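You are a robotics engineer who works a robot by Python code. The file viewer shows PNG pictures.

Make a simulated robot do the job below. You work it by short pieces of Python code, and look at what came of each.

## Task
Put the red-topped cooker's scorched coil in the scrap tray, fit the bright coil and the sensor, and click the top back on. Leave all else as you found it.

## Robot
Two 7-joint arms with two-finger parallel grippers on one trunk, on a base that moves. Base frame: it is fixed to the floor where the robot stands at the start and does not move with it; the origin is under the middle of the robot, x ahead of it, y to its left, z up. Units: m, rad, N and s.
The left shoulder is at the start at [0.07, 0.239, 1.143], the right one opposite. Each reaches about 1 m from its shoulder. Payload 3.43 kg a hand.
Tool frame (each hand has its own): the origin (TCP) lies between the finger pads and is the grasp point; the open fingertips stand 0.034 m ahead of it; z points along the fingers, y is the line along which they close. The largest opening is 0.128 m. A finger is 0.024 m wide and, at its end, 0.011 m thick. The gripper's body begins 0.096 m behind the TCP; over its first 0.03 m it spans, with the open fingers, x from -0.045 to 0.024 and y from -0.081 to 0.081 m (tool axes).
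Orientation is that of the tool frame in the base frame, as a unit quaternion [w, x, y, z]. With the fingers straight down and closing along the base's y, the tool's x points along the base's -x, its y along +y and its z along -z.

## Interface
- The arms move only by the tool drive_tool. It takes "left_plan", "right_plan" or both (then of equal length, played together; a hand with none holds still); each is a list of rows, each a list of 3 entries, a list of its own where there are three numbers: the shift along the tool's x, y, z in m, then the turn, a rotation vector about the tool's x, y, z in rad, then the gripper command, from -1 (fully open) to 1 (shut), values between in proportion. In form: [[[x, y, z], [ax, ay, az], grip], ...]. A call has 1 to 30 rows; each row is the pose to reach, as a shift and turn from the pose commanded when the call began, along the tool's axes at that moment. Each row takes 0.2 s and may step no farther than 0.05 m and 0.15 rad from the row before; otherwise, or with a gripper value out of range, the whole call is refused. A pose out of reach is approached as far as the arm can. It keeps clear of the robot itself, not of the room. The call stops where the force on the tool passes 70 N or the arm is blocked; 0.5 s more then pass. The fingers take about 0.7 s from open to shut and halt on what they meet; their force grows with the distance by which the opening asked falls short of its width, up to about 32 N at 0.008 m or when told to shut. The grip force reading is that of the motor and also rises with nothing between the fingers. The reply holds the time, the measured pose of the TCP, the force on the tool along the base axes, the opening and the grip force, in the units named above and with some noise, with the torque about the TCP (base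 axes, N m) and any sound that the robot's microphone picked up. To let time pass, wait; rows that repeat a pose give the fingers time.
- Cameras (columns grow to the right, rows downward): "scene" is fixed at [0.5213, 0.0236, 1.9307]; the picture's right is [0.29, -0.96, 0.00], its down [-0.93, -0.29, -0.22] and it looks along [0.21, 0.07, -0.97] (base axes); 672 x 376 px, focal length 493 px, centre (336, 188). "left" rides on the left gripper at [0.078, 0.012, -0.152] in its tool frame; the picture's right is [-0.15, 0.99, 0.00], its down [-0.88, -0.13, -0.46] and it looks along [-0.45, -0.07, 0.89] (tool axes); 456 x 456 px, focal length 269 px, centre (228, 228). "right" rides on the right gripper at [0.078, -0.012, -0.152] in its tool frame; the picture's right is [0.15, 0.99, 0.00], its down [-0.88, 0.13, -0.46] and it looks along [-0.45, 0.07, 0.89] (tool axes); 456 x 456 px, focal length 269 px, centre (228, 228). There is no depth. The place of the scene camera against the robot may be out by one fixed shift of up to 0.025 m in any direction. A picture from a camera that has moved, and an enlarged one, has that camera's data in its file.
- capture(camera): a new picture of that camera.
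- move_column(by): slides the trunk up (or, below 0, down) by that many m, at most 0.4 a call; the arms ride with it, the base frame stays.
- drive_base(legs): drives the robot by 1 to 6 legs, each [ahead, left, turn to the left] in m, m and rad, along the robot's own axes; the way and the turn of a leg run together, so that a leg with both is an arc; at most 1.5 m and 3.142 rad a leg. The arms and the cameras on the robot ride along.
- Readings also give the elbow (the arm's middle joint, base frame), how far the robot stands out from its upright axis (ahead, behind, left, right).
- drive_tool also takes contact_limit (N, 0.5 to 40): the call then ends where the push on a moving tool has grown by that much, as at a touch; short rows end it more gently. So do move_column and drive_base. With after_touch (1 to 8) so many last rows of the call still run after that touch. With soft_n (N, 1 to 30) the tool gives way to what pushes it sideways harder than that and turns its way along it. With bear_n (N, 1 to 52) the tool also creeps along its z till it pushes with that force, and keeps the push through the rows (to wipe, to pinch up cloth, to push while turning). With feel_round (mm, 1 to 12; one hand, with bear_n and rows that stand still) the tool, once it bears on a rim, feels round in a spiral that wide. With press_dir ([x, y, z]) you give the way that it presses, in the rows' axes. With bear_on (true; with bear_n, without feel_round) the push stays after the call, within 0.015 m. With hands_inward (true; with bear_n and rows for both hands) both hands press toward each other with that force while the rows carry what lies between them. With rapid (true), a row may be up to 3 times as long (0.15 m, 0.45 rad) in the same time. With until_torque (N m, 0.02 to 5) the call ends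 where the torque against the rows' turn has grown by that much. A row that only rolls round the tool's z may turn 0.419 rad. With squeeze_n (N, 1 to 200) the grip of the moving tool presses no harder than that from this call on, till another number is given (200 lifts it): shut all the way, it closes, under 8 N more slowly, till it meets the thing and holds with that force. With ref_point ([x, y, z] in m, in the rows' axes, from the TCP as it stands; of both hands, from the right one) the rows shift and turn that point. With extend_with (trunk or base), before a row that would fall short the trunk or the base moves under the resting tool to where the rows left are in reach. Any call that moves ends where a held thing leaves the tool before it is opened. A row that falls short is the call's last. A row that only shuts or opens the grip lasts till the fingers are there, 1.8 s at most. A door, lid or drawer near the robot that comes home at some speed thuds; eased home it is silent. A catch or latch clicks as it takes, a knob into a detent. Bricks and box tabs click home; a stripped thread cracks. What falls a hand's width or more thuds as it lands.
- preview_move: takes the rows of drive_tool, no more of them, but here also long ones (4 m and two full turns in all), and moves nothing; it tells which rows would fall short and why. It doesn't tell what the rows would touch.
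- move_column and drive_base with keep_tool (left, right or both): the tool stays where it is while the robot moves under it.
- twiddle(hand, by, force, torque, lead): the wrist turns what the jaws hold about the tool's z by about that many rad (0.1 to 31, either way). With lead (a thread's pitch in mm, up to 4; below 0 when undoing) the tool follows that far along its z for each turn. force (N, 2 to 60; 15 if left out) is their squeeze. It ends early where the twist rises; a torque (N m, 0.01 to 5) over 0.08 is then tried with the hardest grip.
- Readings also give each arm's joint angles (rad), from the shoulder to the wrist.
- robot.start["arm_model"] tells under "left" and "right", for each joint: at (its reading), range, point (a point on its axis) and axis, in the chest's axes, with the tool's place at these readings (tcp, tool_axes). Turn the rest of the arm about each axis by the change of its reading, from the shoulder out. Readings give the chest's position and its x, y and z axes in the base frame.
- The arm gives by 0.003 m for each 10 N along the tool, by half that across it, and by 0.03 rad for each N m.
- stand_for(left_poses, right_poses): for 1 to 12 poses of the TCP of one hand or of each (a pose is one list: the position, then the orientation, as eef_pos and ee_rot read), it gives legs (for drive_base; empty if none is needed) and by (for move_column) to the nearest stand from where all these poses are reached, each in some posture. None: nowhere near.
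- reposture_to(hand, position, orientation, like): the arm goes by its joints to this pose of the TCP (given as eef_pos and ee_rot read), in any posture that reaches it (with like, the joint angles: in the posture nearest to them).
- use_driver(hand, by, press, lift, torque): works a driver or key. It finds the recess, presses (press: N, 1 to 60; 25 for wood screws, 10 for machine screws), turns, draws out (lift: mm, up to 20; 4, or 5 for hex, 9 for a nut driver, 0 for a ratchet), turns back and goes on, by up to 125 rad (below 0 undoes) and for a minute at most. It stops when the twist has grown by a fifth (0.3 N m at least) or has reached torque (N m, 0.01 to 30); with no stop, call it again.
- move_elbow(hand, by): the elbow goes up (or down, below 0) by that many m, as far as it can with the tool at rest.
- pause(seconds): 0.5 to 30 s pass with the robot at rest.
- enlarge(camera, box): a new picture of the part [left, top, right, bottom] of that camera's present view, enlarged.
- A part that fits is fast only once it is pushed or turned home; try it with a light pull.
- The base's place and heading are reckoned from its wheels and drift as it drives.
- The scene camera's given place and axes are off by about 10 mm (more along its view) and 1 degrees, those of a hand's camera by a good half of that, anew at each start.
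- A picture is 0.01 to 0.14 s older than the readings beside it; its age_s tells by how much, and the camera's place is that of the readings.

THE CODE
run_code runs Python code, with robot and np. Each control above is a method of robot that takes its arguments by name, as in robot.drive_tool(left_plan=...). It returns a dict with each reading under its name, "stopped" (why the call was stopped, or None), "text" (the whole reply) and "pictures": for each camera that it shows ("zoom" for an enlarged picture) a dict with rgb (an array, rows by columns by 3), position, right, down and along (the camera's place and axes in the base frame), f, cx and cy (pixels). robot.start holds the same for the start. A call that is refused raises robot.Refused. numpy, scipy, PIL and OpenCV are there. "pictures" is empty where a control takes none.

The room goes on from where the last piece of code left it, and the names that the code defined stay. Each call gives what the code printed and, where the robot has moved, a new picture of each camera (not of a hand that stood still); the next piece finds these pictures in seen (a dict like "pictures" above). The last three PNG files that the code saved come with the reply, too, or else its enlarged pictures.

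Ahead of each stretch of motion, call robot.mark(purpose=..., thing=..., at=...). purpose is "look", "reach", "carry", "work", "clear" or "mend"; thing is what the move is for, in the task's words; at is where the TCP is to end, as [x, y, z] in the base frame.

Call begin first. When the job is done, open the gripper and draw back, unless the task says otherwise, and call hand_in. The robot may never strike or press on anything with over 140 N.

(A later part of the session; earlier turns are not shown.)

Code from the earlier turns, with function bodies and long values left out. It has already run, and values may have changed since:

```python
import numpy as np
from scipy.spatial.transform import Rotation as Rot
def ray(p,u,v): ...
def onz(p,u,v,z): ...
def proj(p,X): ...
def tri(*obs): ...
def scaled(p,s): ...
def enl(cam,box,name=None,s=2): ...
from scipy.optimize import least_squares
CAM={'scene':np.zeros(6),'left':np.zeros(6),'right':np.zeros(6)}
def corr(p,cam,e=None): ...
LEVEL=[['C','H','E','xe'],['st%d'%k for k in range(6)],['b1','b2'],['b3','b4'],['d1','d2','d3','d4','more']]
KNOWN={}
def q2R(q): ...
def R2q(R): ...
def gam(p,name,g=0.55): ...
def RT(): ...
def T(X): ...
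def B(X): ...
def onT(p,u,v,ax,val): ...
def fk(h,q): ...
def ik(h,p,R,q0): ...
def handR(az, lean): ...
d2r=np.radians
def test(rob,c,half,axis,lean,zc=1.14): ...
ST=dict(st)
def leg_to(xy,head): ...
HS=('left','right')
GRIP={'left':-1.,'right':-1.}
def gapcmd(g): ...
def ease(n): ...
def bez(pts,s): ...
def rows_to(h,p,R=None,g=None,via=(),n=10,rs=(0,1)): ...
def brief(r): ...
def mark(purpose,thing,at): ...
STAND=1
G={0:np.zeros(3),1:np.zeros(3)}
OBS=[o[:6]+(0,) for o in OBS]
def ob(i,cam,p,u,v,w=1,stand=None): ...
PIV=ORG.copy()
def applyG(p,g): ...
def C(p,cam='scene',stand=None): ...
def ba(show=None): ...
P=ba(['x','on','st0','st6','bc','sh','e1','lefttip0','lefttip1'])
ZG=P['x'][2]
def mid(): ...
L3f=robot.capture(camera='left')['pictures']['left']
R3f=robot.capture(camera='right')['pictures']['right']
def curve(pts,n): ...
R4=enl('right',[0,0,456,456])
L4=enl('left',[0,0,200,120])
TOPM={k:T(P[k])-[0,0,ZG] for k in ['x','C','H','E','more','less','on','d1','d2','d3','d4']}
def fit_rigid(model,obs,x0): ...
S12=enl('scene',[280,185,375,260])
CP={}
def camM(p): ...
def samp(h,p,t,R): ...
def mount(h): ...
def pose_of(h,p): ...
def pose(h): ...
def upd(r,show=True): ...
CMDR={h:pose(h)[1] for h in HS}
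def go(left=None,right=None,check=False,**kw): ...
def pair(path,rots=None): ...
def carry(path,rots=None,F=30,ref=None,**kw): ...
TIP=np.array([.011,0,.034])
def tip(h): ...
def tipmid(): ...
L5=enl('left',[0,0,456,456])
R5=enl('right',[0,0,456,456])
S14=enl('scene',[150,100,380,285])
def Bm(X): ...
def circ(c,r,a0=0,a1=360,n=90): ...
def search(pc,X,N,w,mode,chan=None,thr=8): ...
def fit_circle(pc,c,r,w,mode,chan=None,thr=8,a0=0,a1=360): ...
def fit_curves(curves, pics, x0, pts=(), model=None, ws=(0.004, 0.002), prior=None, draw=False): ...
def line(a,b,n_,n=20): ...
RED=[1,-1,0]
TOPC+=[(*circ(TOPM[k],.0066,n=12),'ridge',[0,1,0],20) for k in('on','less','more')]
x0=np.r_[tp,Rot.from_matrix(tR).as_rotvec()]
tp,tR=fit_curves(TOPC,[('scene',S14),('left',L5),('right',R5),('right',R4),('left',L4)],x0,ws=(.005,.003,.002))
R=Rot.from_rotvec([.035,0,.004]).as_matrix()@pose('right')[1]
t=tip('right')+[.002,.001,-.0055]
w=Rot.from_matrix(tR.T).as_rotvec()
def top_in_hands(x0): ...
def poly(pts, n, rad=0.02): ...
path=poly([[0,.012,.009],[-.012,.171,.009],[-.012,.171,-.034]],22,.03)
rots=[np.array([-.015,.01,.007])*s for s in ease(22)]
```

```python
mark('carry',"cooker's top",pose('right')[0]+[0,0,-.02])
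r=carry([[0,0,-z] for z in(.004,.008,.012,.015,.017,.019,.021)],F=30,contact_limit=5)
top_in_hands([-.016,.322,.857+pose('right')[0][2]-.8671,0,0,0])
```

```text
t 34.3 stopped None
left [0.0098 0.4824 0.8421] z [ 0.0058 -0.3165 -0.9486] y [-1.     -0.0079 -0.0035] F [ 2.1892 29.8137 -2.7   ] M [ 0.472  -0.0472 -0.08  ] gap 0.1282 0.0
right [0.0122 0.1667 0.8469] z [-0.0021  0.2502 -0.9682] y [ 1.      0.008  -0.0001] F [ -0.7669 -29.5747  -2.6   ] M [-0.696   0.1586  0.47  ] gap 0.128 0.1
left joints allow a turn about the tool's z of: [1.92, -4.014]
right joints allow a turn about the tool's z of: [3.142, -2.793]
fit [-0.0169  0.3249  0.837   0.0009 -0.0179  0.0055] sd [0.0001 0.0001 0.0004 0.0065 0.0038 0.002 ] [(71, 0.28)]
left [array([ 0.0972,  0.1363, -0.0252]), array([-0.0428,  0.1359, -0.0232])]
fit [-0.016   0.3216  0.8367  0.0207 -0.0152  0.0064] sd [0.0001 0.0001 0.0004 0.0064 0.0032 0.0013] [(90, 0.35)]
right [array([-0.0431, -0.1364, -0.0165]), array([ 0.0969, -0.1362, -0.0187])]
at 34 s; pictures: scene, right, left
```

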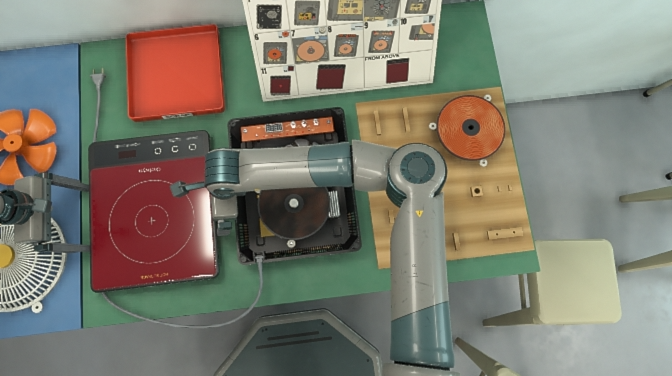

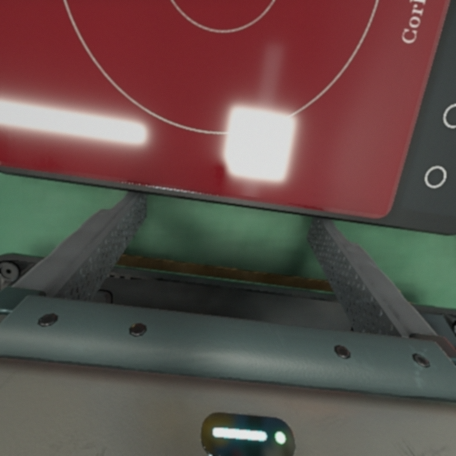

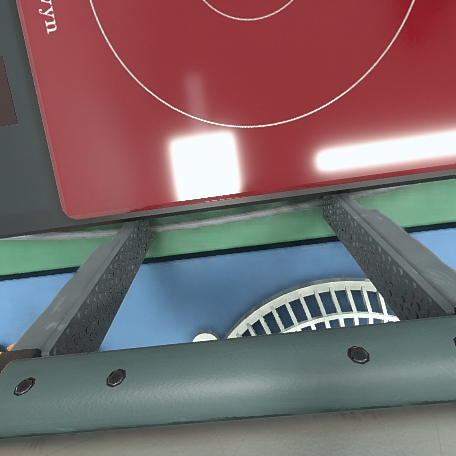

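```python
r=carry([[0,0,-.0015],[0,0,-.003]],F=22)
def rows_path(h,pts,R=None,g=None,n=12,rad=.02,rs=(0,1),gs=0,off=(0,0,0)):
    # pts: way points of the TCP (table axes); off: where the commanded pose lies from the measured one
    p0=pose(h)[0]+np.array(off);R0_=CMDR[h];R=R0_ if R is None else R
    rv=Rot.from_matrix(R0_.T@R).as_rotvec();g=GRIP[h] if g is None else g
    path=poly([np.array(p)-p0 for p in pts],n,rad)
    return [[(R0_.T@d).tolist(),(rv*np.clip((s-rs[0])/(rs[1]-rs[0]),0,1)).tolist(),float(g if s>=gs else GRIP[h])] for d,s in zip(path,ease(n))]
def give(h):
    R=pose(h)[1];F=R.T@RT().T@np.array(ST[h+'_wrist_force']);return -R@(F*[.00015,.00015,.0003])
def chain(h,first,pts,R=None,g=None,n=12,rad=.02,rs=(0,1),gs=0):
    # first: shifts from the commanded pose that let go; then a flowing path
    rows=[[(CMDR[h].T@np.array(d)).tolist(),[0,0,0],GRIP[h]] for d in first];d=np.array(first[-1])
    rest=rows_path(h,pts,R,g,n,rad,rs,gs,off=give(h)+d)
    return rows+[[(np.array(a)+CMDR[h].T@d).tolist(),b,c] for a,b,c in rest]
pL,pR=pose('left')[0],pose('right')[0]
RV=handR(d2r(90),0)
pl=chain('left',[[0,.005,0],[0,.012,0],[0,.014,.002]],[pL+[0,.015,.09],[-.016,.22,.96]],handR(d2r(-90),d2r(22)),n=14,rad=.04,rs=(.25,1))
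pr=chain('right',[[0,-.005,0],[0,-.0105,0],[0,-.011,.002]],[pR+[0,-.008,.095],[-.016,.0015,.935]],RV,gapcmd(.04),n=14,rad=.03,rs=(.3,1),gs=.3)
go(pl,pr,check=True)
mark('clear',"cooker's top",[-.016,.0015,.935])
r=go(pl,pr)
R6=enl('right',[0,0,456,456]);gam(R6,'a.png',.7)
L6=enl('left',[0,0,456,456]);gam(L6,'b.png',.7)
S15=enl('scene',[215,100,380,270]);gam(S15,'c.png',.7)
```

```text
t 35.1 stopped None
left [0.0103 0.4806 0.8392] z [ 0.0053 -0.3228 -0.9465] y [-1.     -0.0066 -0.0033] F [ 0.7758 22.9952 -1.6   ] M [0.4113 0.0129 0.05  ] gap 0.1282 0.1
right [0.0113 0.1654 0.8475] z [-0.0027  0.2601 -0.9656] y [ 1.      0.0067 -0.001 ] F [ -0.8703 -23.9391   4.3   ] M [-0.4584  0.1508  0.35  ] gap 0.128 0.1
left joints allow a turn about the tool's z of: [1.92, -4.014]
right joints allow a turn about the tool's z of: [3.142, -2.793]
every row is in reach
t 39.9 stopped None
left [-0.0154  0.2131  0.9605] z [ 0.0009 -0.3768 -0.9263] y [-1.     -0.0038  0.0006] F [-0.3871 -0.3744  0.7   ] M [ 0.0274 -0.0123  0.01  ] gap 0.1282 0.1
right [-0.0176  0.0076  0.937 ] z [-0.0055 -0.0021 -1.    ] y [ 1.     -0.0002 -0.0055] F [-0.5066  0.3367 -0.6   ] M [ 0.0274 -0.0123  0.    ] gap 0.0397 0.1
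left joints allow a turn about the tool's z of: [2.618, -3.316]
right joints allow a turn about the tool's z of: [3.142, -2.793]
at 40 s; pictures: scene, right, left, a.png, b.png, c.png
```

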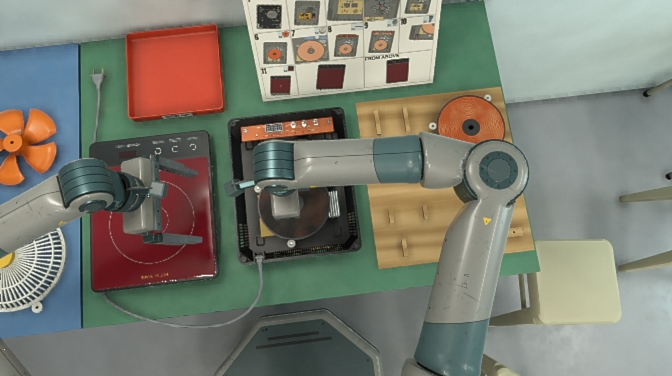

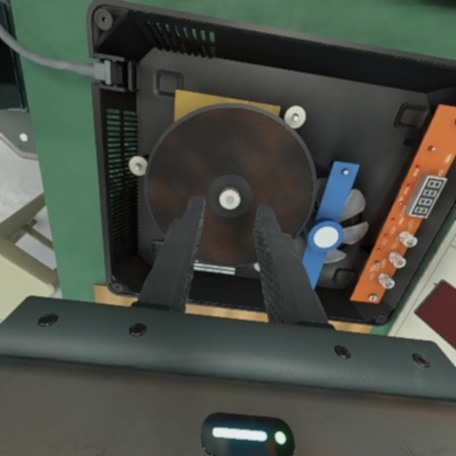

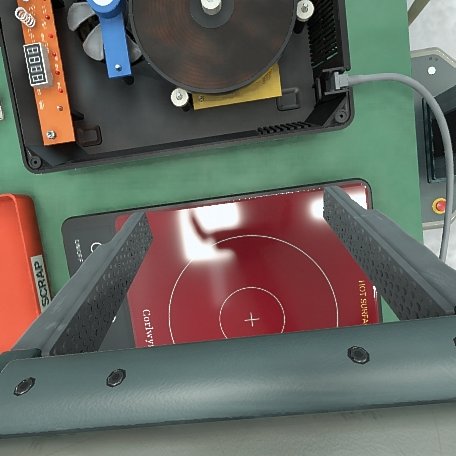

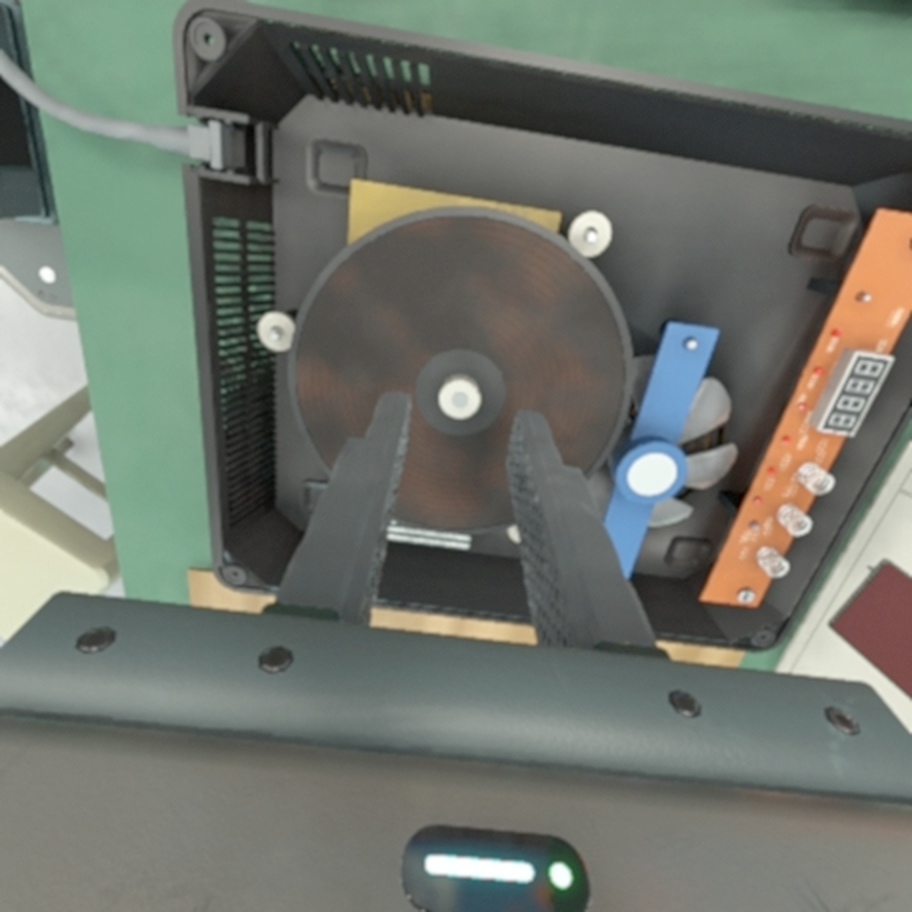

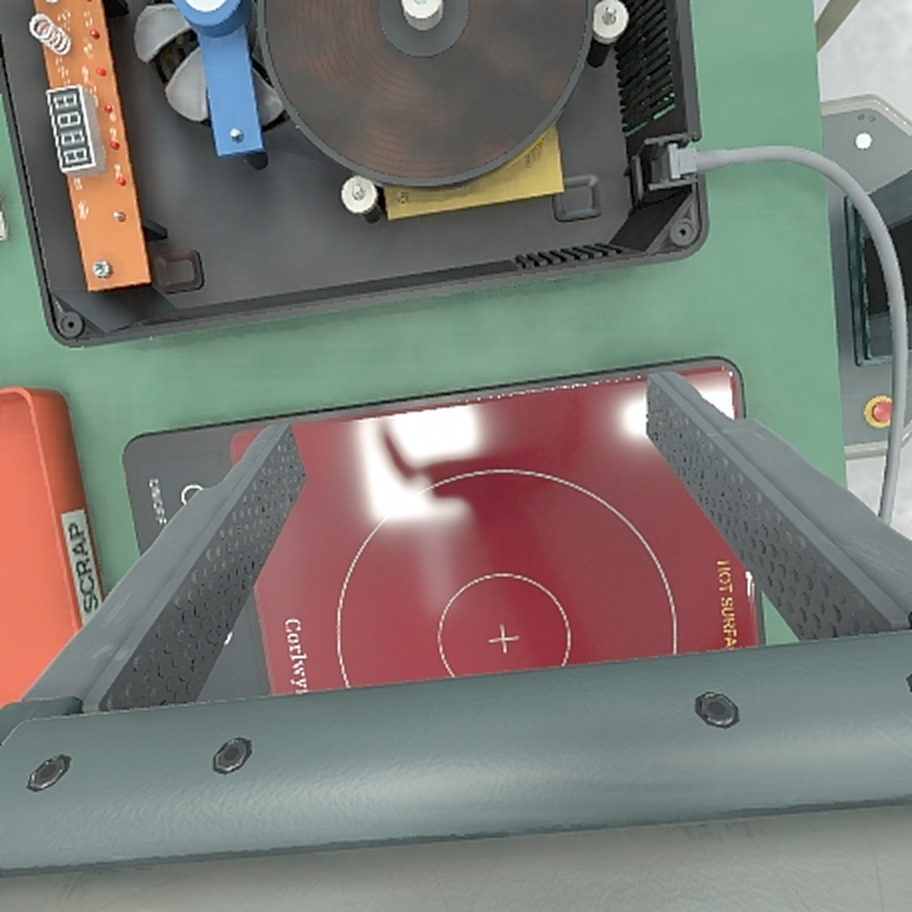

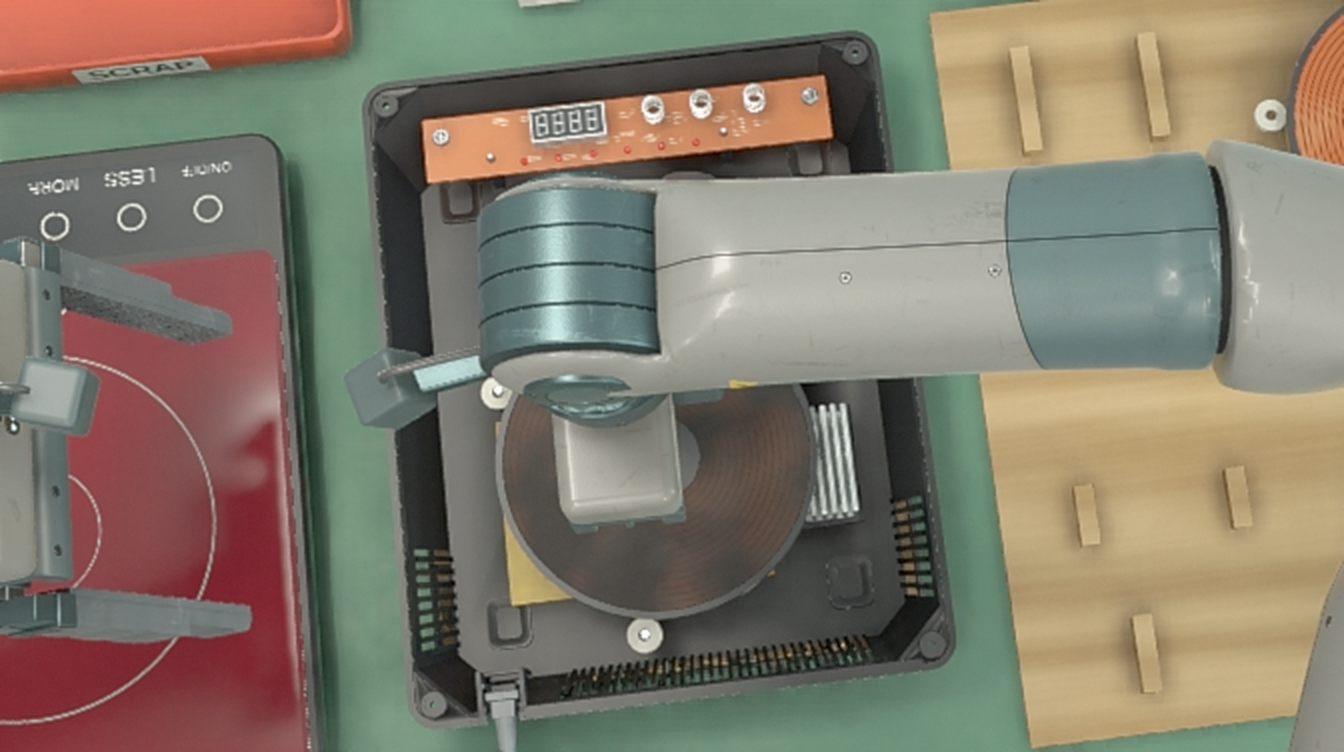

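```python
R6a=enl('right',[120,90,320,290]);gam(R6a,'a.png',.8)
L6a=enl('left',[150,0,330,120]);gam(L6a,'b.png',.8)
S16=enl('scene',[240,175,360,255]);gam(S16,'c.png',.8)
print('column',onT(C(L6,'left'),845,200,2,.22),onT(C(L6,'left'),858,362,2,.22),onT(C(R6,'right'),55,220,2,.22),onT(C(R6,'right'),18,0,2,.22),T([*ST['robot x, y, heading'][:2],0]))
TOPS=fit_curves(TOPC,[('left',L6),('scene',enl('scene',[80,125,230,300]))],[-.016,.323,.836,0,0,.005],ws=(.008,.004,.002))
```

```text
column [-0.6168 -0.0544  0.22  ] [-0.6202  0.1984  0.22  ] [-0.6267 -0.0451  0.22  ] [-0.6258  0.2166  0.22  ] [-0.5449  0.0842  0.    ]
fit [-0.0169  0.3224  0.8376  0.0096 -0.0044  0.0018] sd [0.0002 0.0002 0.0007 0.0042 0.0052 0.0021] [(39, 0.46), (127, 0.19)]
at 40 s; pictures: a.png, b.png, c.png
```

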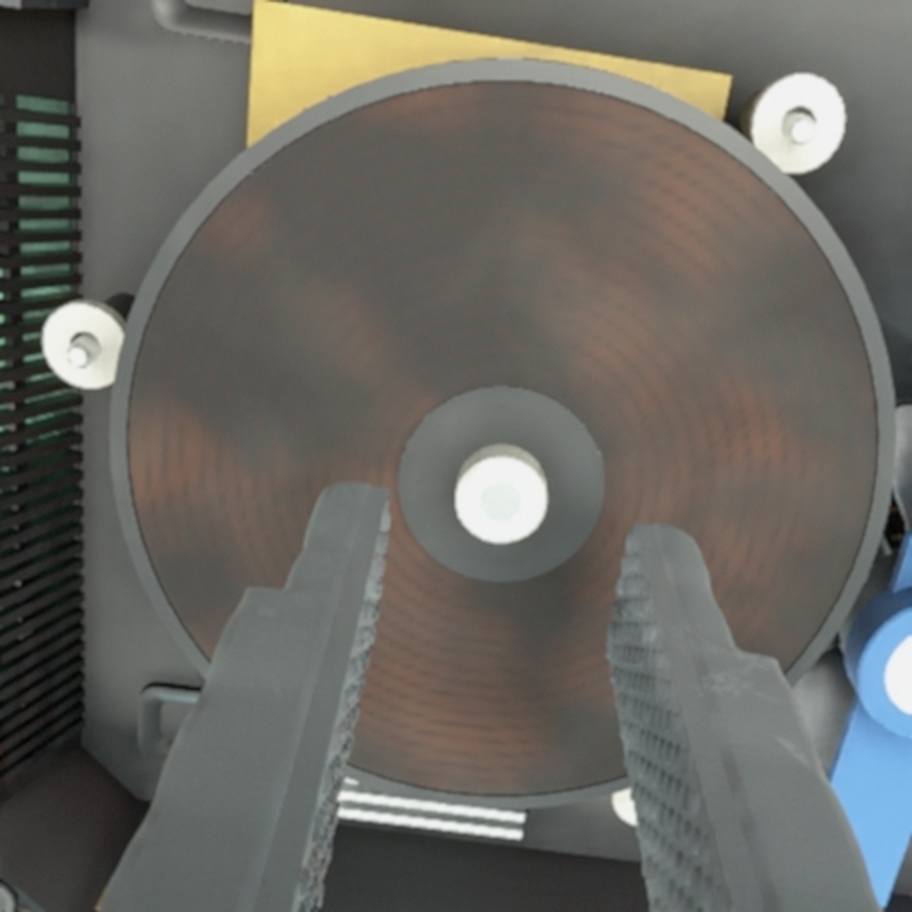

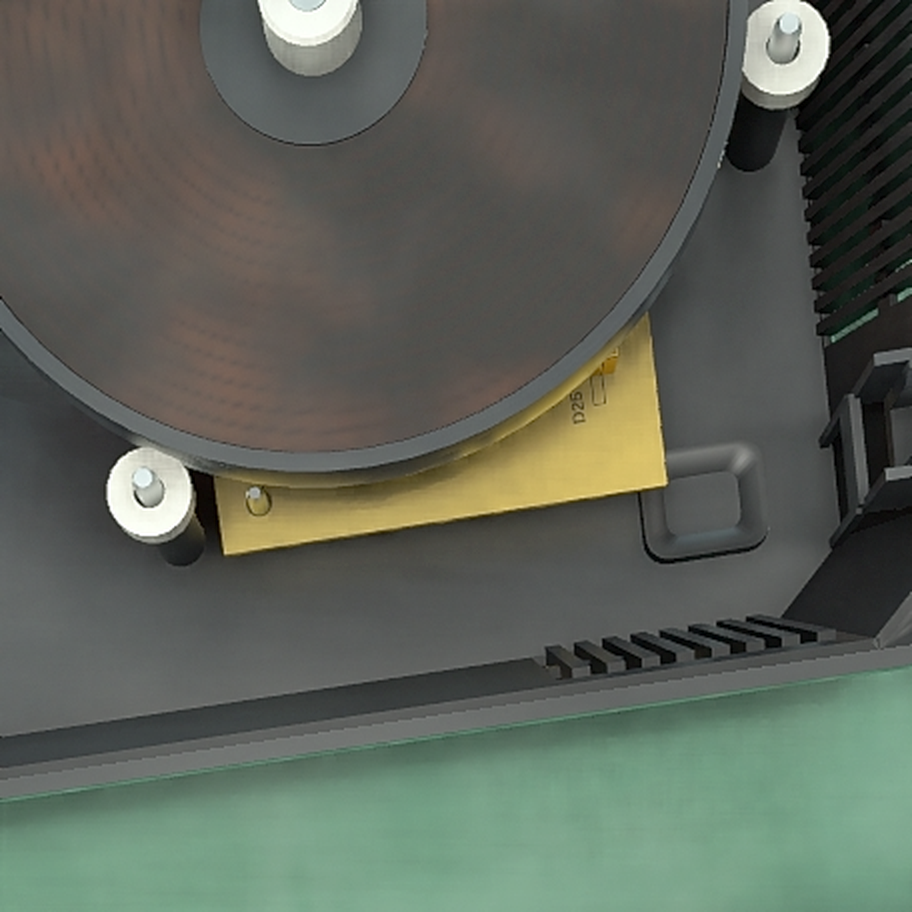

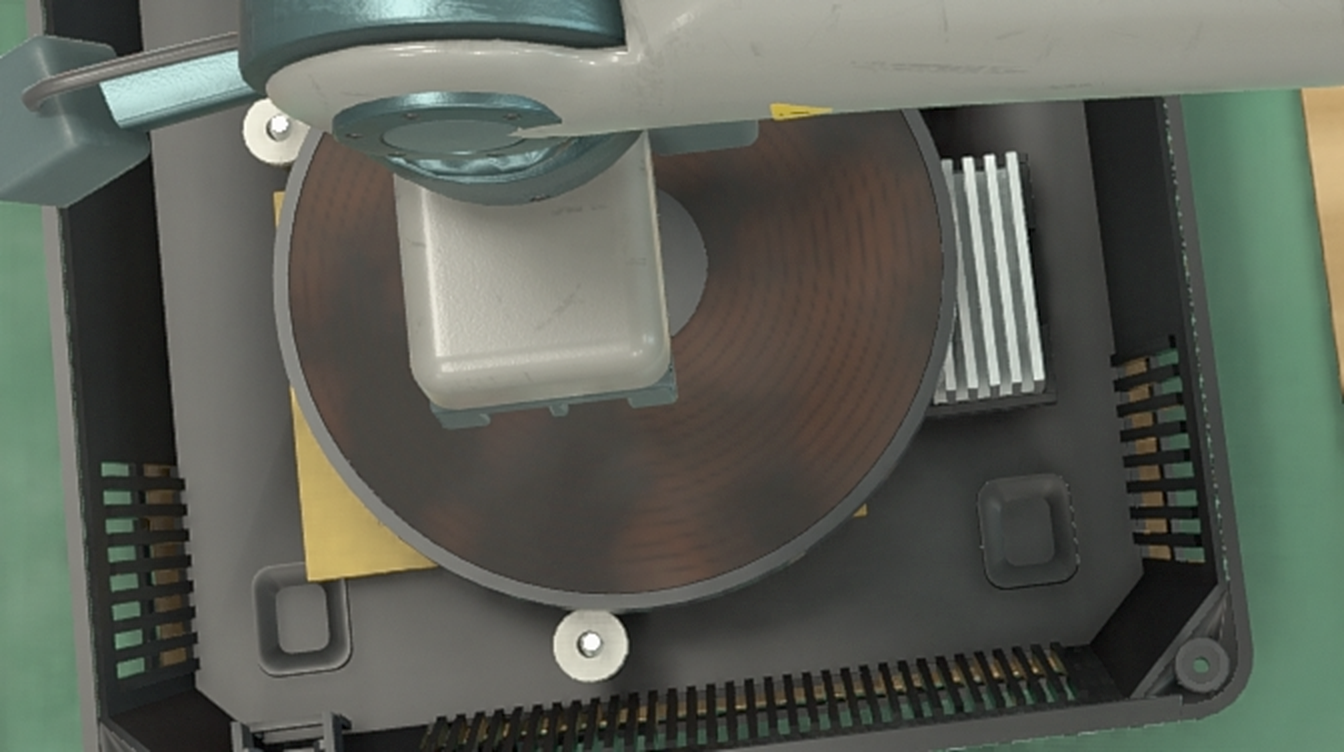

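```python
PE={}
def pkey(p): return tuple(np.round(p['position'],3))
def ba(show=None):
    ids=sorted({o[0] for o in OBS if sum(a[0]==o[0] for a in OBS)>1 or o[0] in KNOWN}); cams=list(CAM);gs=[k for k in G if k!=1];n1=18+3*len(gs)
    O=[o for o in OBS if o[0] in ids]
    free=lambda o:o[1]!='scene' and 'tip' not in o[0]
    keys=sorted({pkey(o[2]) for o in O if free(o)});n0=n1+6*len(keys)
    ki=np.array([keys.index(pkey(o[2])) if free(o) else len(keys) for o in O])
    X0=[KNOWN[i][0] if i in KNOWN else tri(*[(C(o[2],o[1],o[6]),o[3],o[4]) for o in O if o[0]==i])[0] for i in ids]
    Ms=np.array([camM(o[2]) for o in O]);pos=np.array([o[2]['position'] for o in O]);ci=np.array([cams.index(o[1]) for o in O]);pi=np.array([ids.index(o[0]) for o in O])
    gi=np.array([len(gs) if(o[1]=='scene' or o[6]==1) else gs.index(o[6]) for o in O])
    uv=np.array([[(o[3]-o[2]['cx'])/o[2]['f'],(o[4]-o[2]['cy'])/o[2]['f']] for o in O]);W=np.array([(493/.2 if o[1]=='scene' else 269/.4)*o[5] for o in O])
    def res(x):
        e=x[:18].reshape(3,6);g=np.r_[x[18:n1],0,0,0].reshape(-1,3);pe=np.r_[x[n1:n0],np.zeros(6)].reshape(-1,6);X=x[n0:].reshape(-1,3)
        d=X[pi]-PIV-np.c_[g[gi,:2],np.zeros(len(O))]
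        d=Rot.from_rotvec(np.outer(-g[gi,2],[0,0,1])).apply(d)+PIV-pos
        E=e[ci]+pe[ki]
        d=np.einsum('nji,nj->ni',Ms,d)-E[:,:3];d=Rot.from_rotvec(-E[:,3:]).apply(d)
        r=[((d[:,:2]/d[:,2:]-uv)*W[:,None]).ravel(),e[0]/[.018,.018,.022,.015,.015,.015],(e[1:]/[.004,.004,.006,.008,.008,.008]).ravel(),(g[:-1]/[.005,.005,.008]).ravel(),(pe[:-1]/[.001,.001,.001,.002,.002,.002]).ravel()]
        for l in LEVEL:
            z=X[[ids.index(i) for i in l if i in ids],2]
            if len(z)>1: r.append((z-z.mean())/.0004)
        for i,(Y,s) in KNOWN.items():
            if i in ids: r.append((X[ids.index(i)]-Y)/s)
        return np.concatenate(r)
    s=least_squares(res,np.r_[np.concatenate([CAM[c] for c in cams]+[G[k] for k in gs]),np.zeros(n0-n1),np.ravel(X0)],loss='soft_l1',f_scale=2,x_scale=.001)
    for k,c in enumerate(cams): CAM[c]=s.x[6*k:6*k+6]
    for j,k in enumerate(gs): G[k]=s.x[18+3*j:21+3*j]
    for j,k in enumerate(keys): PE[k]=s.x[n1+6*j:n1+6*j+6]
    P=dict(zip(ids,s.x[n0:].reshape(-1,3)));sd=np.sqrt(np.diag(np.linalg.inv(s.jac.T@s.jac)))
    print('cost',s.cost,len(s.fun),CAM,G)
    for k,i in enumerate(ids):
        rr=np.round([np.linalg.norm(s.fun[2*j:2*j+2]) for j,o in enumerate(O) if o[0]==i],1)
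        if show is None or i in show or rr.max()>4: print(i,T(P[i]),sd[n0+3*k:n0+3+3*k],rr)
    return P
def CX(p,cam,stand=None): return C(p) if cam=='scene' else applyG(corr(p,cam,CAM[cam]+PE.get(pkey(p),0)),G[STAND if stand is None else stand])
def obs_(cam,p,**kw):
    for i,uv in kw.items(): ob(i,cam,p,*uv)
old=set(P)
obs_('right',R6a,earL=(798,123),pinL=(801,124),earB=(84,346),pinB=(77,356),sens=(501,500),pc2=(732,76),hs=(523,836))
obs_('left',L6a,earL=(150,495),pinL=(143,478),earB=(783,48),pinB=(789,23),pc1=(667,485),pc2=(224,554))
obs_('scene',S16,earL=(278,130),pinL=(280,124),earB=(591,645),pinB=(591,642),pc1=(308,580),pc2=(274,192),hs=(1011,153),bNR=(1201,664))
obs_('scene',S12,sens=(336,177),bNR=(960,609));obs_('right',R5,sens=(366,408),earR=(458,573),hs=(396,595));obs_('scene',S14,earR=(918,323))
obs_('right',R6,bNL=(207,38),bFR=(763,637),bNR=(233,574),scR=(746,596),brL=(692,344),pc1=(351,180),tb3=(701,600),tb4=(759,606),tb1=(878,209))
obs_('left',L6,bNL=(682,232),bFL=(69,325),scL=(101,269),brL=(236,133),tb1=(150,282),tb2=(88,290))
obs_('scene',S15,bNL=(433,705),bFL=(386,105),bFR=(854,52),scL=(441,135),scR=(810,95),tb1=(426,181),tb2=(422,119),tb3=(833,137),tb4=(825,75))
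obs_('right',R5,tb3=(673,652))
LEVEL+=[['earL','earB','earR'],['pinL','pinB'],['pc1','pc2'],['bNL','bFL','bFR','bNR'],['scL','scR'],['tb1','tb2','tb3','tb4']]
P=ba({o[0] for o in OBS}-old|{'x','sh'})
for z in(.846,.849,.852):
    print(z)
    for p,cam in((S16,'scene'),(S12,'scene'),(R6a,'right'),(L6a,'left')):
        print(cam,fit_circle(CX(p,cam),[-.015,.002,z],.077,.003,'up',[0,0,1],5),fit_circle(CX(p,cam),[-.015,.002,z],.022,.003,'down',[0,0,1],4))
```

```text
cost 54.40056763210208 466 {'scene': array([-0.0021,  0.017 , -0.0064, -0.0081,  0.0047, -0.0071]), 'left': array([-0.0055, -0.0053,  0.0058,  0.0004,  0.0013, -0.004 ]), 'right': array([-0.001 , -0.0016, -0.005 ,  0.0081, -0.0036, -0.0022])} {0: array([-0.003 , -0.0018,  0.0021]), 1: array([0., 0., 0.])}
bFL [0.1858 0.124  0.8524] [0.0009 0.0008 0.0014] [1.  1.2]
bFR [ 0.1861 -0.1224  0.8523] [0.0011 0.0008 0.0014] [1. 1.]
bNL [-0.1275  0.1229  0.8524] [0.0006 0.0006 0.0014] [0.5 1.  0.8]
bNR [-0.1268 -0.1239  0.8524] [0.0008 0.0008 0.0014] [1.  0.4 1.5]
brL [0.0857 0.0405 0.8459] [0.0011 0.0006 0.0021] [1.  1.1]
earB [-0.1048  0.017   0.8454] [0.0006 0.0007 0.0014] [0.1 0.2 0.1]
earL [0.0273 0.0795 0.8453] [0.0006 0.0005 0.0015] [0.8 0.7 0.8]
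earR [ 0.0308 -0.0741  0.8454] [0.0007 0.0007 0.0015] [0.4 0.5]
hs [ 0.0035 -0.095   0.8369] [0.0008 0.0007 0.0016] [0.8 1.6 0.9]
pc1 [-0.0788  0.0845  0.8219] [0.0006 0.0006 0.0016] [0.4 0.4 0.6]
pc2 [0.0173 0.0849 0.8219] [0.0006 0.0006 0.0016] [0.5 0.2 0.4]
pinB [-0.1046  0.0164  0.8511] [0.0006 0.0007 0.0015] [0.5 0.3 0.3]
pinL [0.027  0.0789 0.8511] [0.0006 0.0006 0.0015] [1.8 0.7 1.6]
scL [0.167  0.0972 0.8479] [0.0009 0.0007 0.0016] [0.4 0.4]
scR [ 0.1669 -0.0969  0.848 ] [0.001  0.0008 0.0016] [0.4 0.4]
sens [-0.0168  0.0015  0.8585] [0.0006 0.0006 0.0018] [0.9 0.4 0.7]
sh [-0.0281 -0.423   0.8102] [0.0016 0.0015 0.0028] [0. 0.]
tb1 [0.1435 0.1066 0.8452] [0.0007 0.0007 0.0015] [1.1 0.2 1.9]
tb2 [0.1779 0.1063 0.8454] [0.0008 0.0007 0.0015] [0.9 1.1]
tb3 [ 0.1437 -0.1061  0.8453] [0.001  0.0007 0.0015] [0.8 0.3 0.4]
tb4 [ 0.1789 -0.1056  0.8453] [0.0011 0.0008 0.0015] [1.7 1.7]
x [-0.0003 -0.      0.866 ] [0.0006 0.0006 0.0014] [0.5 0.6]
0.846
scene (array([-0.016 ,  0.0023,  0.0781]), 65, 5.593707210824195e-05) (array([-0.0161,  0.0029,  0.0221]), 60, 0.00020928765768171362)
scene (array([-0.0162,  0.0016,  0.0779]), 35, 5.572938029431429e-05) (array([-0.016 ,  0.0017,  0.0217]), 85, 9.693229552892174e-05)
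right (array([-0.0164, -0.0001,  0.0794]), 51, 4.625693661566843e-05) (array([-0.0164, -0.0001,  0.0219]), 90, 4.4939120631375465e-05)
left (array([-0.0168, -0.0014,  0.0791]), 34, 3.8849695189774325e-05) (array([-0.0168, -0.0019,  0.0219]), 25, 4.7930371080234097e-05)
0.849
scene (array([-0.0166,  0.0021,  0.0779]), 64, 5.310981932481196e-05) (array([-0.0166,  0.0025,  0.0219]), 60, 0.00016898045786184306)
scene (array([-0.0166,  0.0016,  0.078 ]), 36, 5.517370298176172e-05) (array([-0.0166,  0.0015,  0.0216]), 84, 0.00010424390068264518)
right (array([-0.0166,  0.0011,  0.0783]), 65, 5.841205253791226e-05) (array([-0.0166,  0.001 ,  0.0217]), 90, 4.092870322938355e-05)
left (array([-0.0168,  0.0005,  0.0784]), 32, 4.524097624362261e-05) (array([-0.0168,  0.0003,  0.0217]), 39, 3.321030169469233e-05)
0.852
scene (array([-0.0171,  0.0019,  0.0777]), 59, 6.740727459263185e-05) (array([-0.0172,  0.0024,  0.0219]), 59, 0.00015540505278569677)
scene (array([-0.0172,  0.0015,  0.0778]), 23, 5.4378773143584636e-05) (array([-0.0172,  0.0014,  0.0215]), 81, 9.273711174725974e-05)
right (array([-0.0168,  0.0022,  0.0774]), 75, 5.224547893559195e-05) (array([-0.0167,  0.0021,  0.0214]), 90, 3.837405343076403e-05)
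left (array([-0.0169,  0.0026,  0.0776]), 35, 3.741898219337958e-05) (array([-0.0169,  0.0024,  0.0214]), 49, 4.3026213427665994e-05)
at 40 s; pictures: none, as the robot has not moved
```

```python
COILC=[(*circ([0,0,0],.0779),'up',[0,0,1],5),(*circ([0,0,0],.0216,n=36),'down',[0,0,1],4)]
cp_,cR=fit_curves(COILC,[('right',R6a)],[-.0168,.0016,.8505,0,0,0],prior=[.01,.01,.01,.004,.004,.001],ws=(.003,.002))
print(onT(C(R6a,'right'),501,500,2,cp_[2]+.008))
tgt=cp_+[0,0,.034+.0045]
mark('reach','sensor',tgt)
r=go(None,rows_path('right',[tgt+[0,0,.02],tgt],RV,n=6))
R7=enl('right',[120,90,340,310]);gam(R7,'a.png',.8)
cp_,cR=fit_curves(COILC,[('right',R7)],np.r_[cp_,0,0,0],prior=[.01,.01,.01,.004,.004,.001],ws=(.003,.002))
p,R=pose('right');print(p+R@[0,0,.034]-cp_)
```

```text
fit [-0.0172  0.0013  0.851   0.0008 -0.     -0.    ] sd [0.0001 0.0001 0.0003 0.0036 0.0035 0.001 ] [(111, 0.07)]
[-0.0173  0.0016  0.859 ]
t 41.7 stopped None
left [-0.0155  0.2131  0.9606] z [ 0.0011 -0.3767 -0.9263] y [-1.     -0.0039  0.0004] F [ 0.1825 -0.0818  0.4   ] M [-0.0082 -0.0182  0.02  ] gap 0.1282 0.0
right [-0.0179  0.001   0.8888] z [ 0.002 -0.003 -1.   ] y [1.     0.0007 0.002 ] F [-0.0912  0.0409  0.4   ] M [-0.0264 -0.0101  0.    ] gap 0.0397 0.0
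right joints allow a turn about the tool's z of: [2.967, -2.793]
fit [-0.0174  0.0002  0.8508  0.0019 -0.0002 -0.    ] sd [0.0001 0.0001 0.0002 0.0034 0.0032 0.001 ] [(111, 0.09)]
[-0.0005  0.0006  0.004 ]
at 42 s; pictures: scene, right, a.png
```

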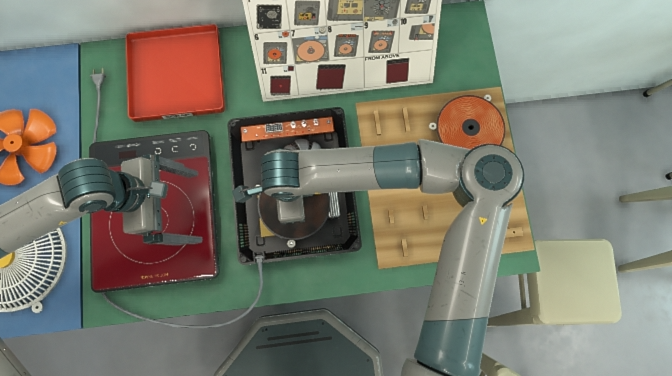

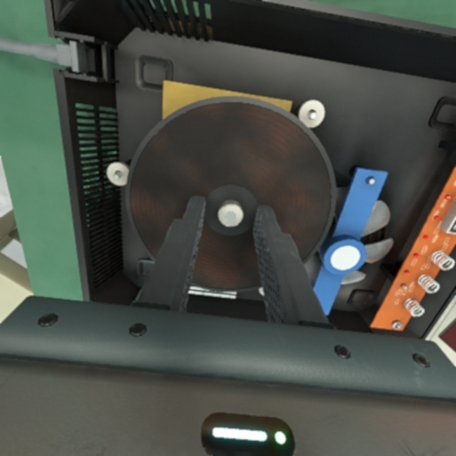

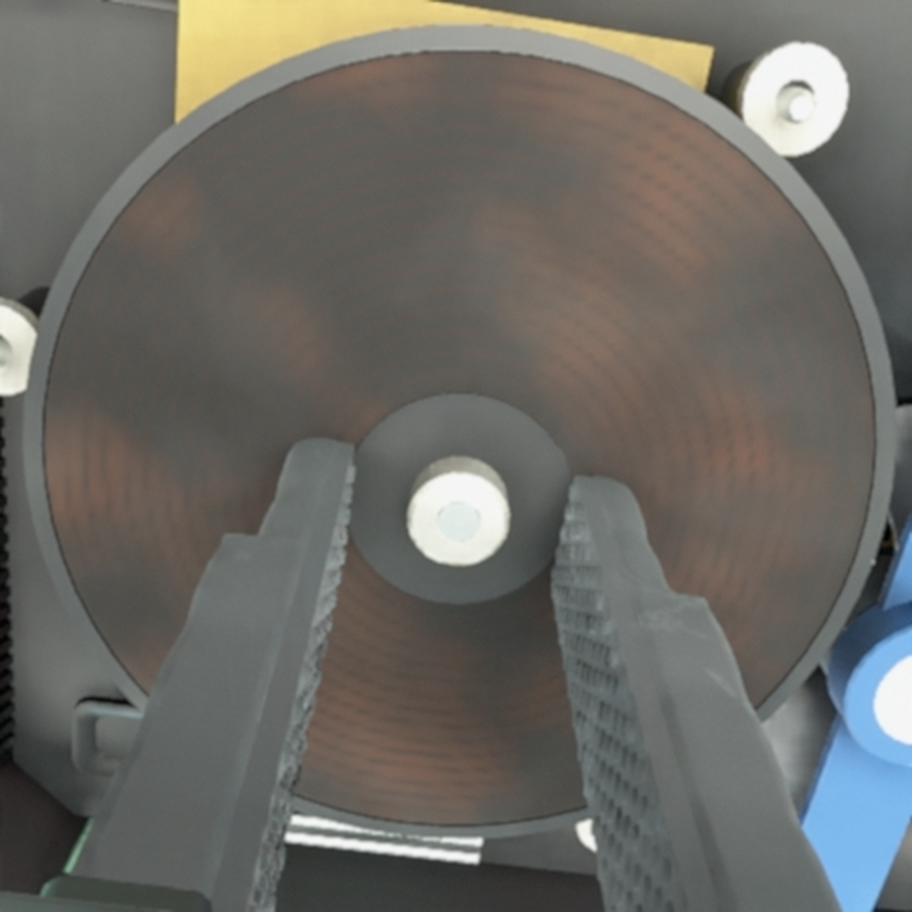

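```python
def shifts(h,ds,g=None,w=None):
    g=[GRIP[h] if g is None else g]*len(ds) if not isinstance(g,list) else g
    w=[np.zeros(3)]*len(ds) if w is None else w
    return [[(CMDR[h].T@np.array(d,float)).tolist(),(CMDR[h].T@np.array(a,float)).tolist(),float(c)] for d,c,a in zip(ds,g,w)]
d=np.array([.0005,-.0005,-.0028])
mark('reach','sensor',pose('right')[0]+d)
r=go(None,shifts('right',[d,d],[GRIP['right'],1]),squeeze_n=25)
R8=enl('right',[120,90,340,310]);gam(R8,'a.png',.8)
cp_,cR=fit_curves(COILC,[('right',R8)],np.r_[cp_,0,0,0],prior=[.01,.01,.01,.004,.004,.001],ws=(.003,.002))
p,R=pose('right');print(p+R@[0,0,.034]-cp_)
if ST['right_finger_gap']>.012:
    mark('work','sensor',pose('right')[0]+[0,0,.03])
    r=go(None,shifts('right',[[0,0,z] for z in(.002,.004,.007,.01,.014,.021,.03)]))
    R9=enl('right',[120,90,340,310]);gam(R9,'b.png',.8)
    L9=enl('left',[150,0,330,120]);gam(L9,'c.png',.8)
```

```text
t 43.1 stopped None
left [-0.0159  0.2133  0.9607] z [ 0.0012 -0.3768 -0.9263] y [-1.     -0.0039  0.0003] F [-0.4059  0.0724 -0.4   ] M [-0.0182  0.0082  0.02  ] gap 0.1282 0.1
right [-0.0161 -0.0009  0.8875] z [ 0.0012  0.0009 -1.    ] y [1.     0.001  0.0012] F [-2.4448  0.6578  4.2   ] M [-0.0016  0.1432 -0.02  ] gap 0.0171 21.9
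right joints allow a turn about the tool's z of: [2.967, -2.793]
fit [-0.0153 -0.0009  0.8502  0.002  -0.0005  0.    ] sd [0.0001 0.0001 0.0002 0.0036 0.0032 0.001 ] [(100, 0.08)]
[-0.0008 -0.      0.0034]
t 45.0 stopped None
left [-0.0158  0.2132  0.9606] z [ 0.001  -0.3767 -0.9264] y [-1.     -0.0039  0.0005] F [ 0.3367  0.5066 -0.3   ] M [0.0264 0.0101 0.01  ] gap 0.1282 0.0
right [-0.017  -0.0021  0.9167] z [ 0.0054  0.0024 -1.    ] y [ 1.     -0.0006  0.0054] F [-0.1007  0.2643  0.3   ] M [-0.0264 -0.0101  0.02  ] gap 0.0171 22.0
right joints allow a turn about the tool's z of: [3.142, -2.793]
at 45 s; pictures: scene, right, a.png, b.png, c.png
```

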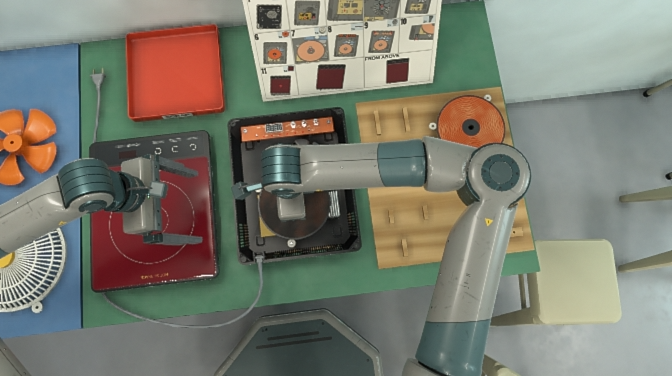

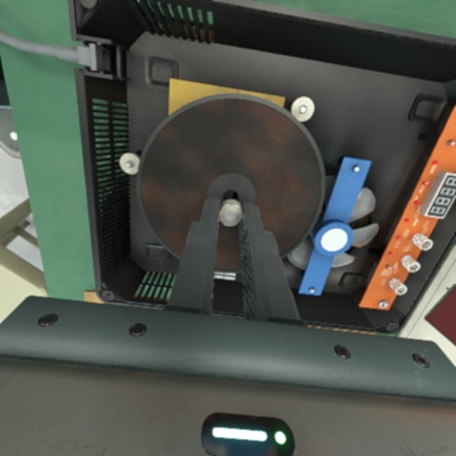

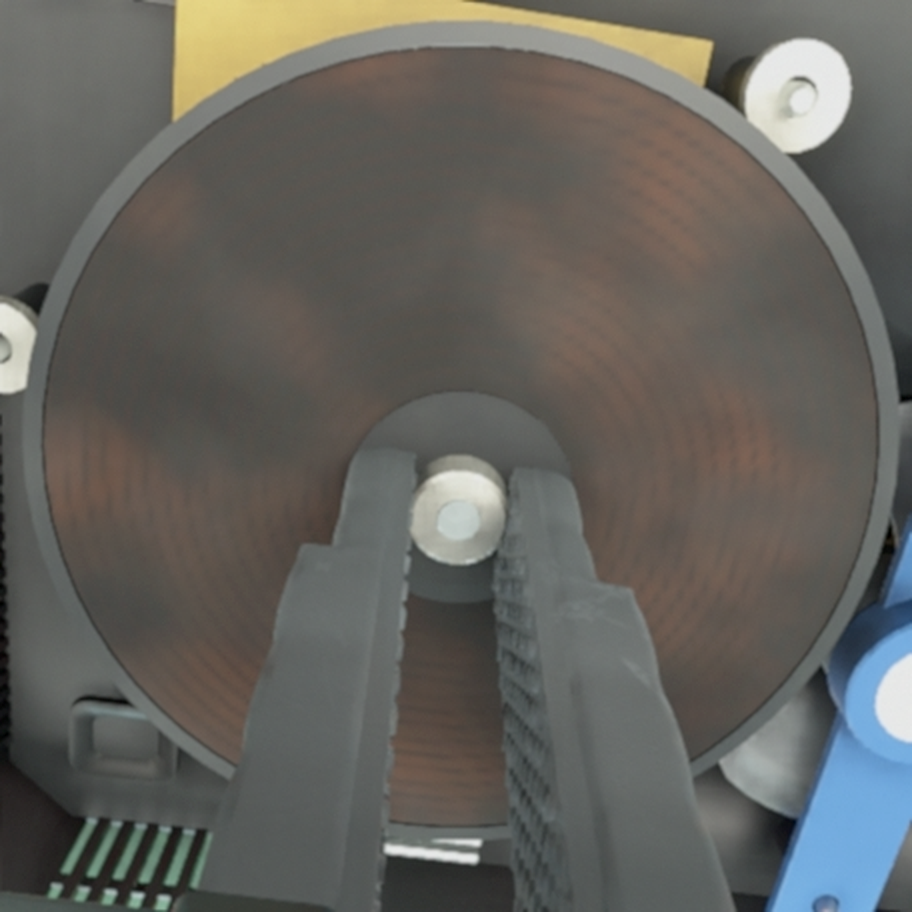

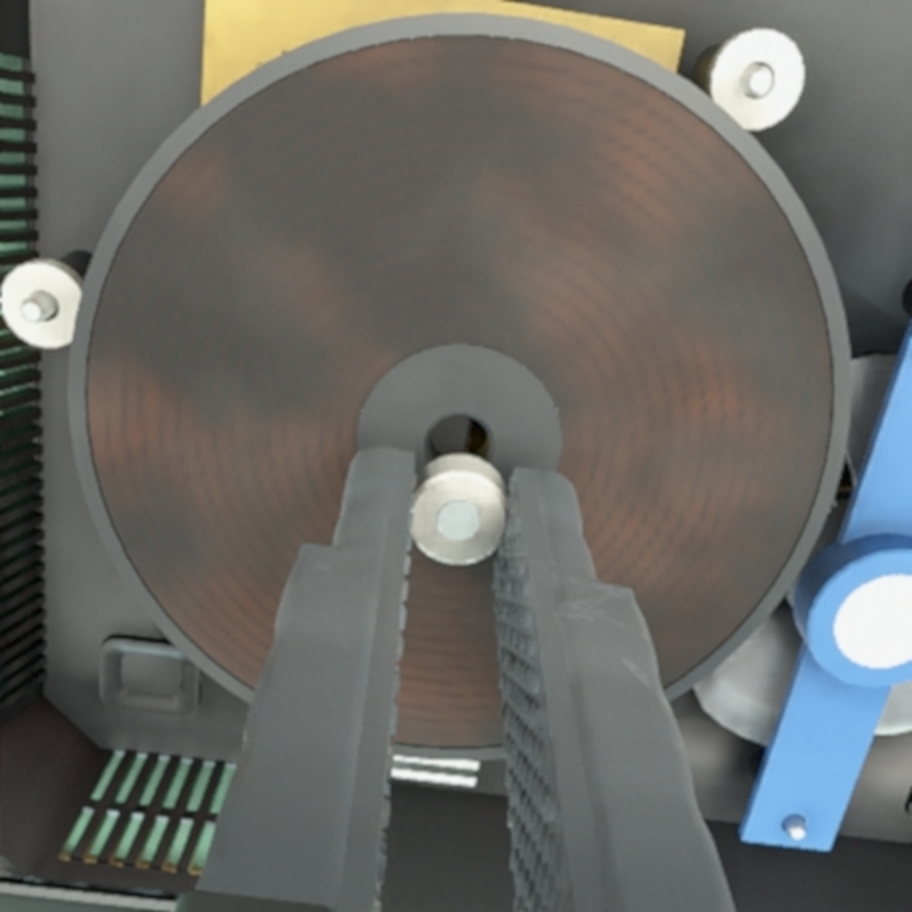

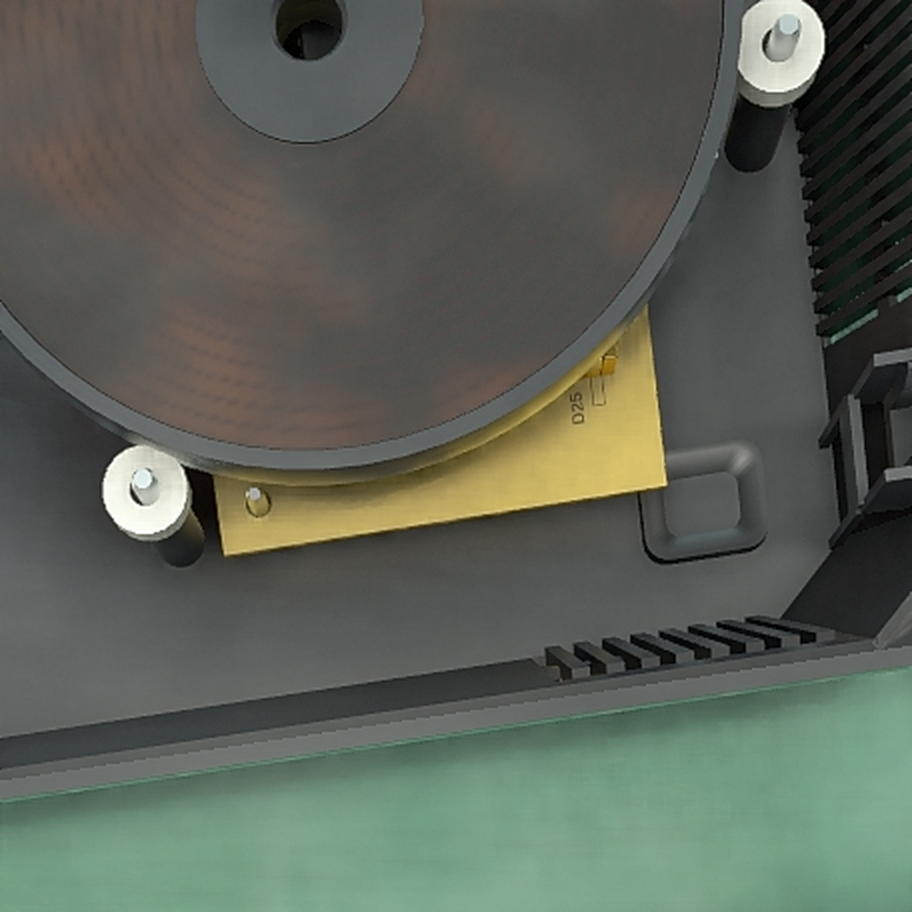

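```python
def intool(h,p,u,v,z):
    t,R=pose_of(h,p);o,d=ray(C(p,h),u,v);o=R.T@(T(o)-t);d=R.T@RT().T@d
    return o+d*(z-o[2])/d[2]
SEN=intool('right',R9,458,521,.0294);print(SEN)
tgt=np.array([-.028,-.423,.8105+.037+.022])
mark('carry','sensor',tgt)
pr=rows_path('right',[[-.018,-.03,.935],[-.027,-.38,.925],tgt],RV,n=13,rad=.04)
r=go(None,pr)
R10=enl('right',[150,120,310,280]);gam(R10,'a.png',.8)
R10b=enl('right',[0,0,456,456]);gam(R10b,'b.png',.8)
S17=enl('scene',[240,155,360,255]);gam(S17,'c.png',.8)
S18=enl('scene',[215,100,380,270])
```

```text
[-0.0004  0.0005  0.0294]
t 48.9 stopped None
left [-0.0169  0.2137  0.9623] z [ 0.0019 -0.3735 -0.9276] y [-1.     -0.0052  0.0001] F [-0.5475  0.2455 -0.1   ] M [ 0.0151 -0.0396  0.    ] gap 0.1282 0.0
right [-0.0268 -0.422   0.8695] z [ 0.0006 -0.0006 -1.    ] y [1.     0.0003 0.0006] F [-0.3903 -1.3593 -0.8   ] M [-0.005   0.0132 -0.01  ] gap 0.0171 22.2
right joints allow a turn about the tool's z of: [4.014, -1.92]
at 49 s; pictures: scene, right, a.png, b.png, c.png
```

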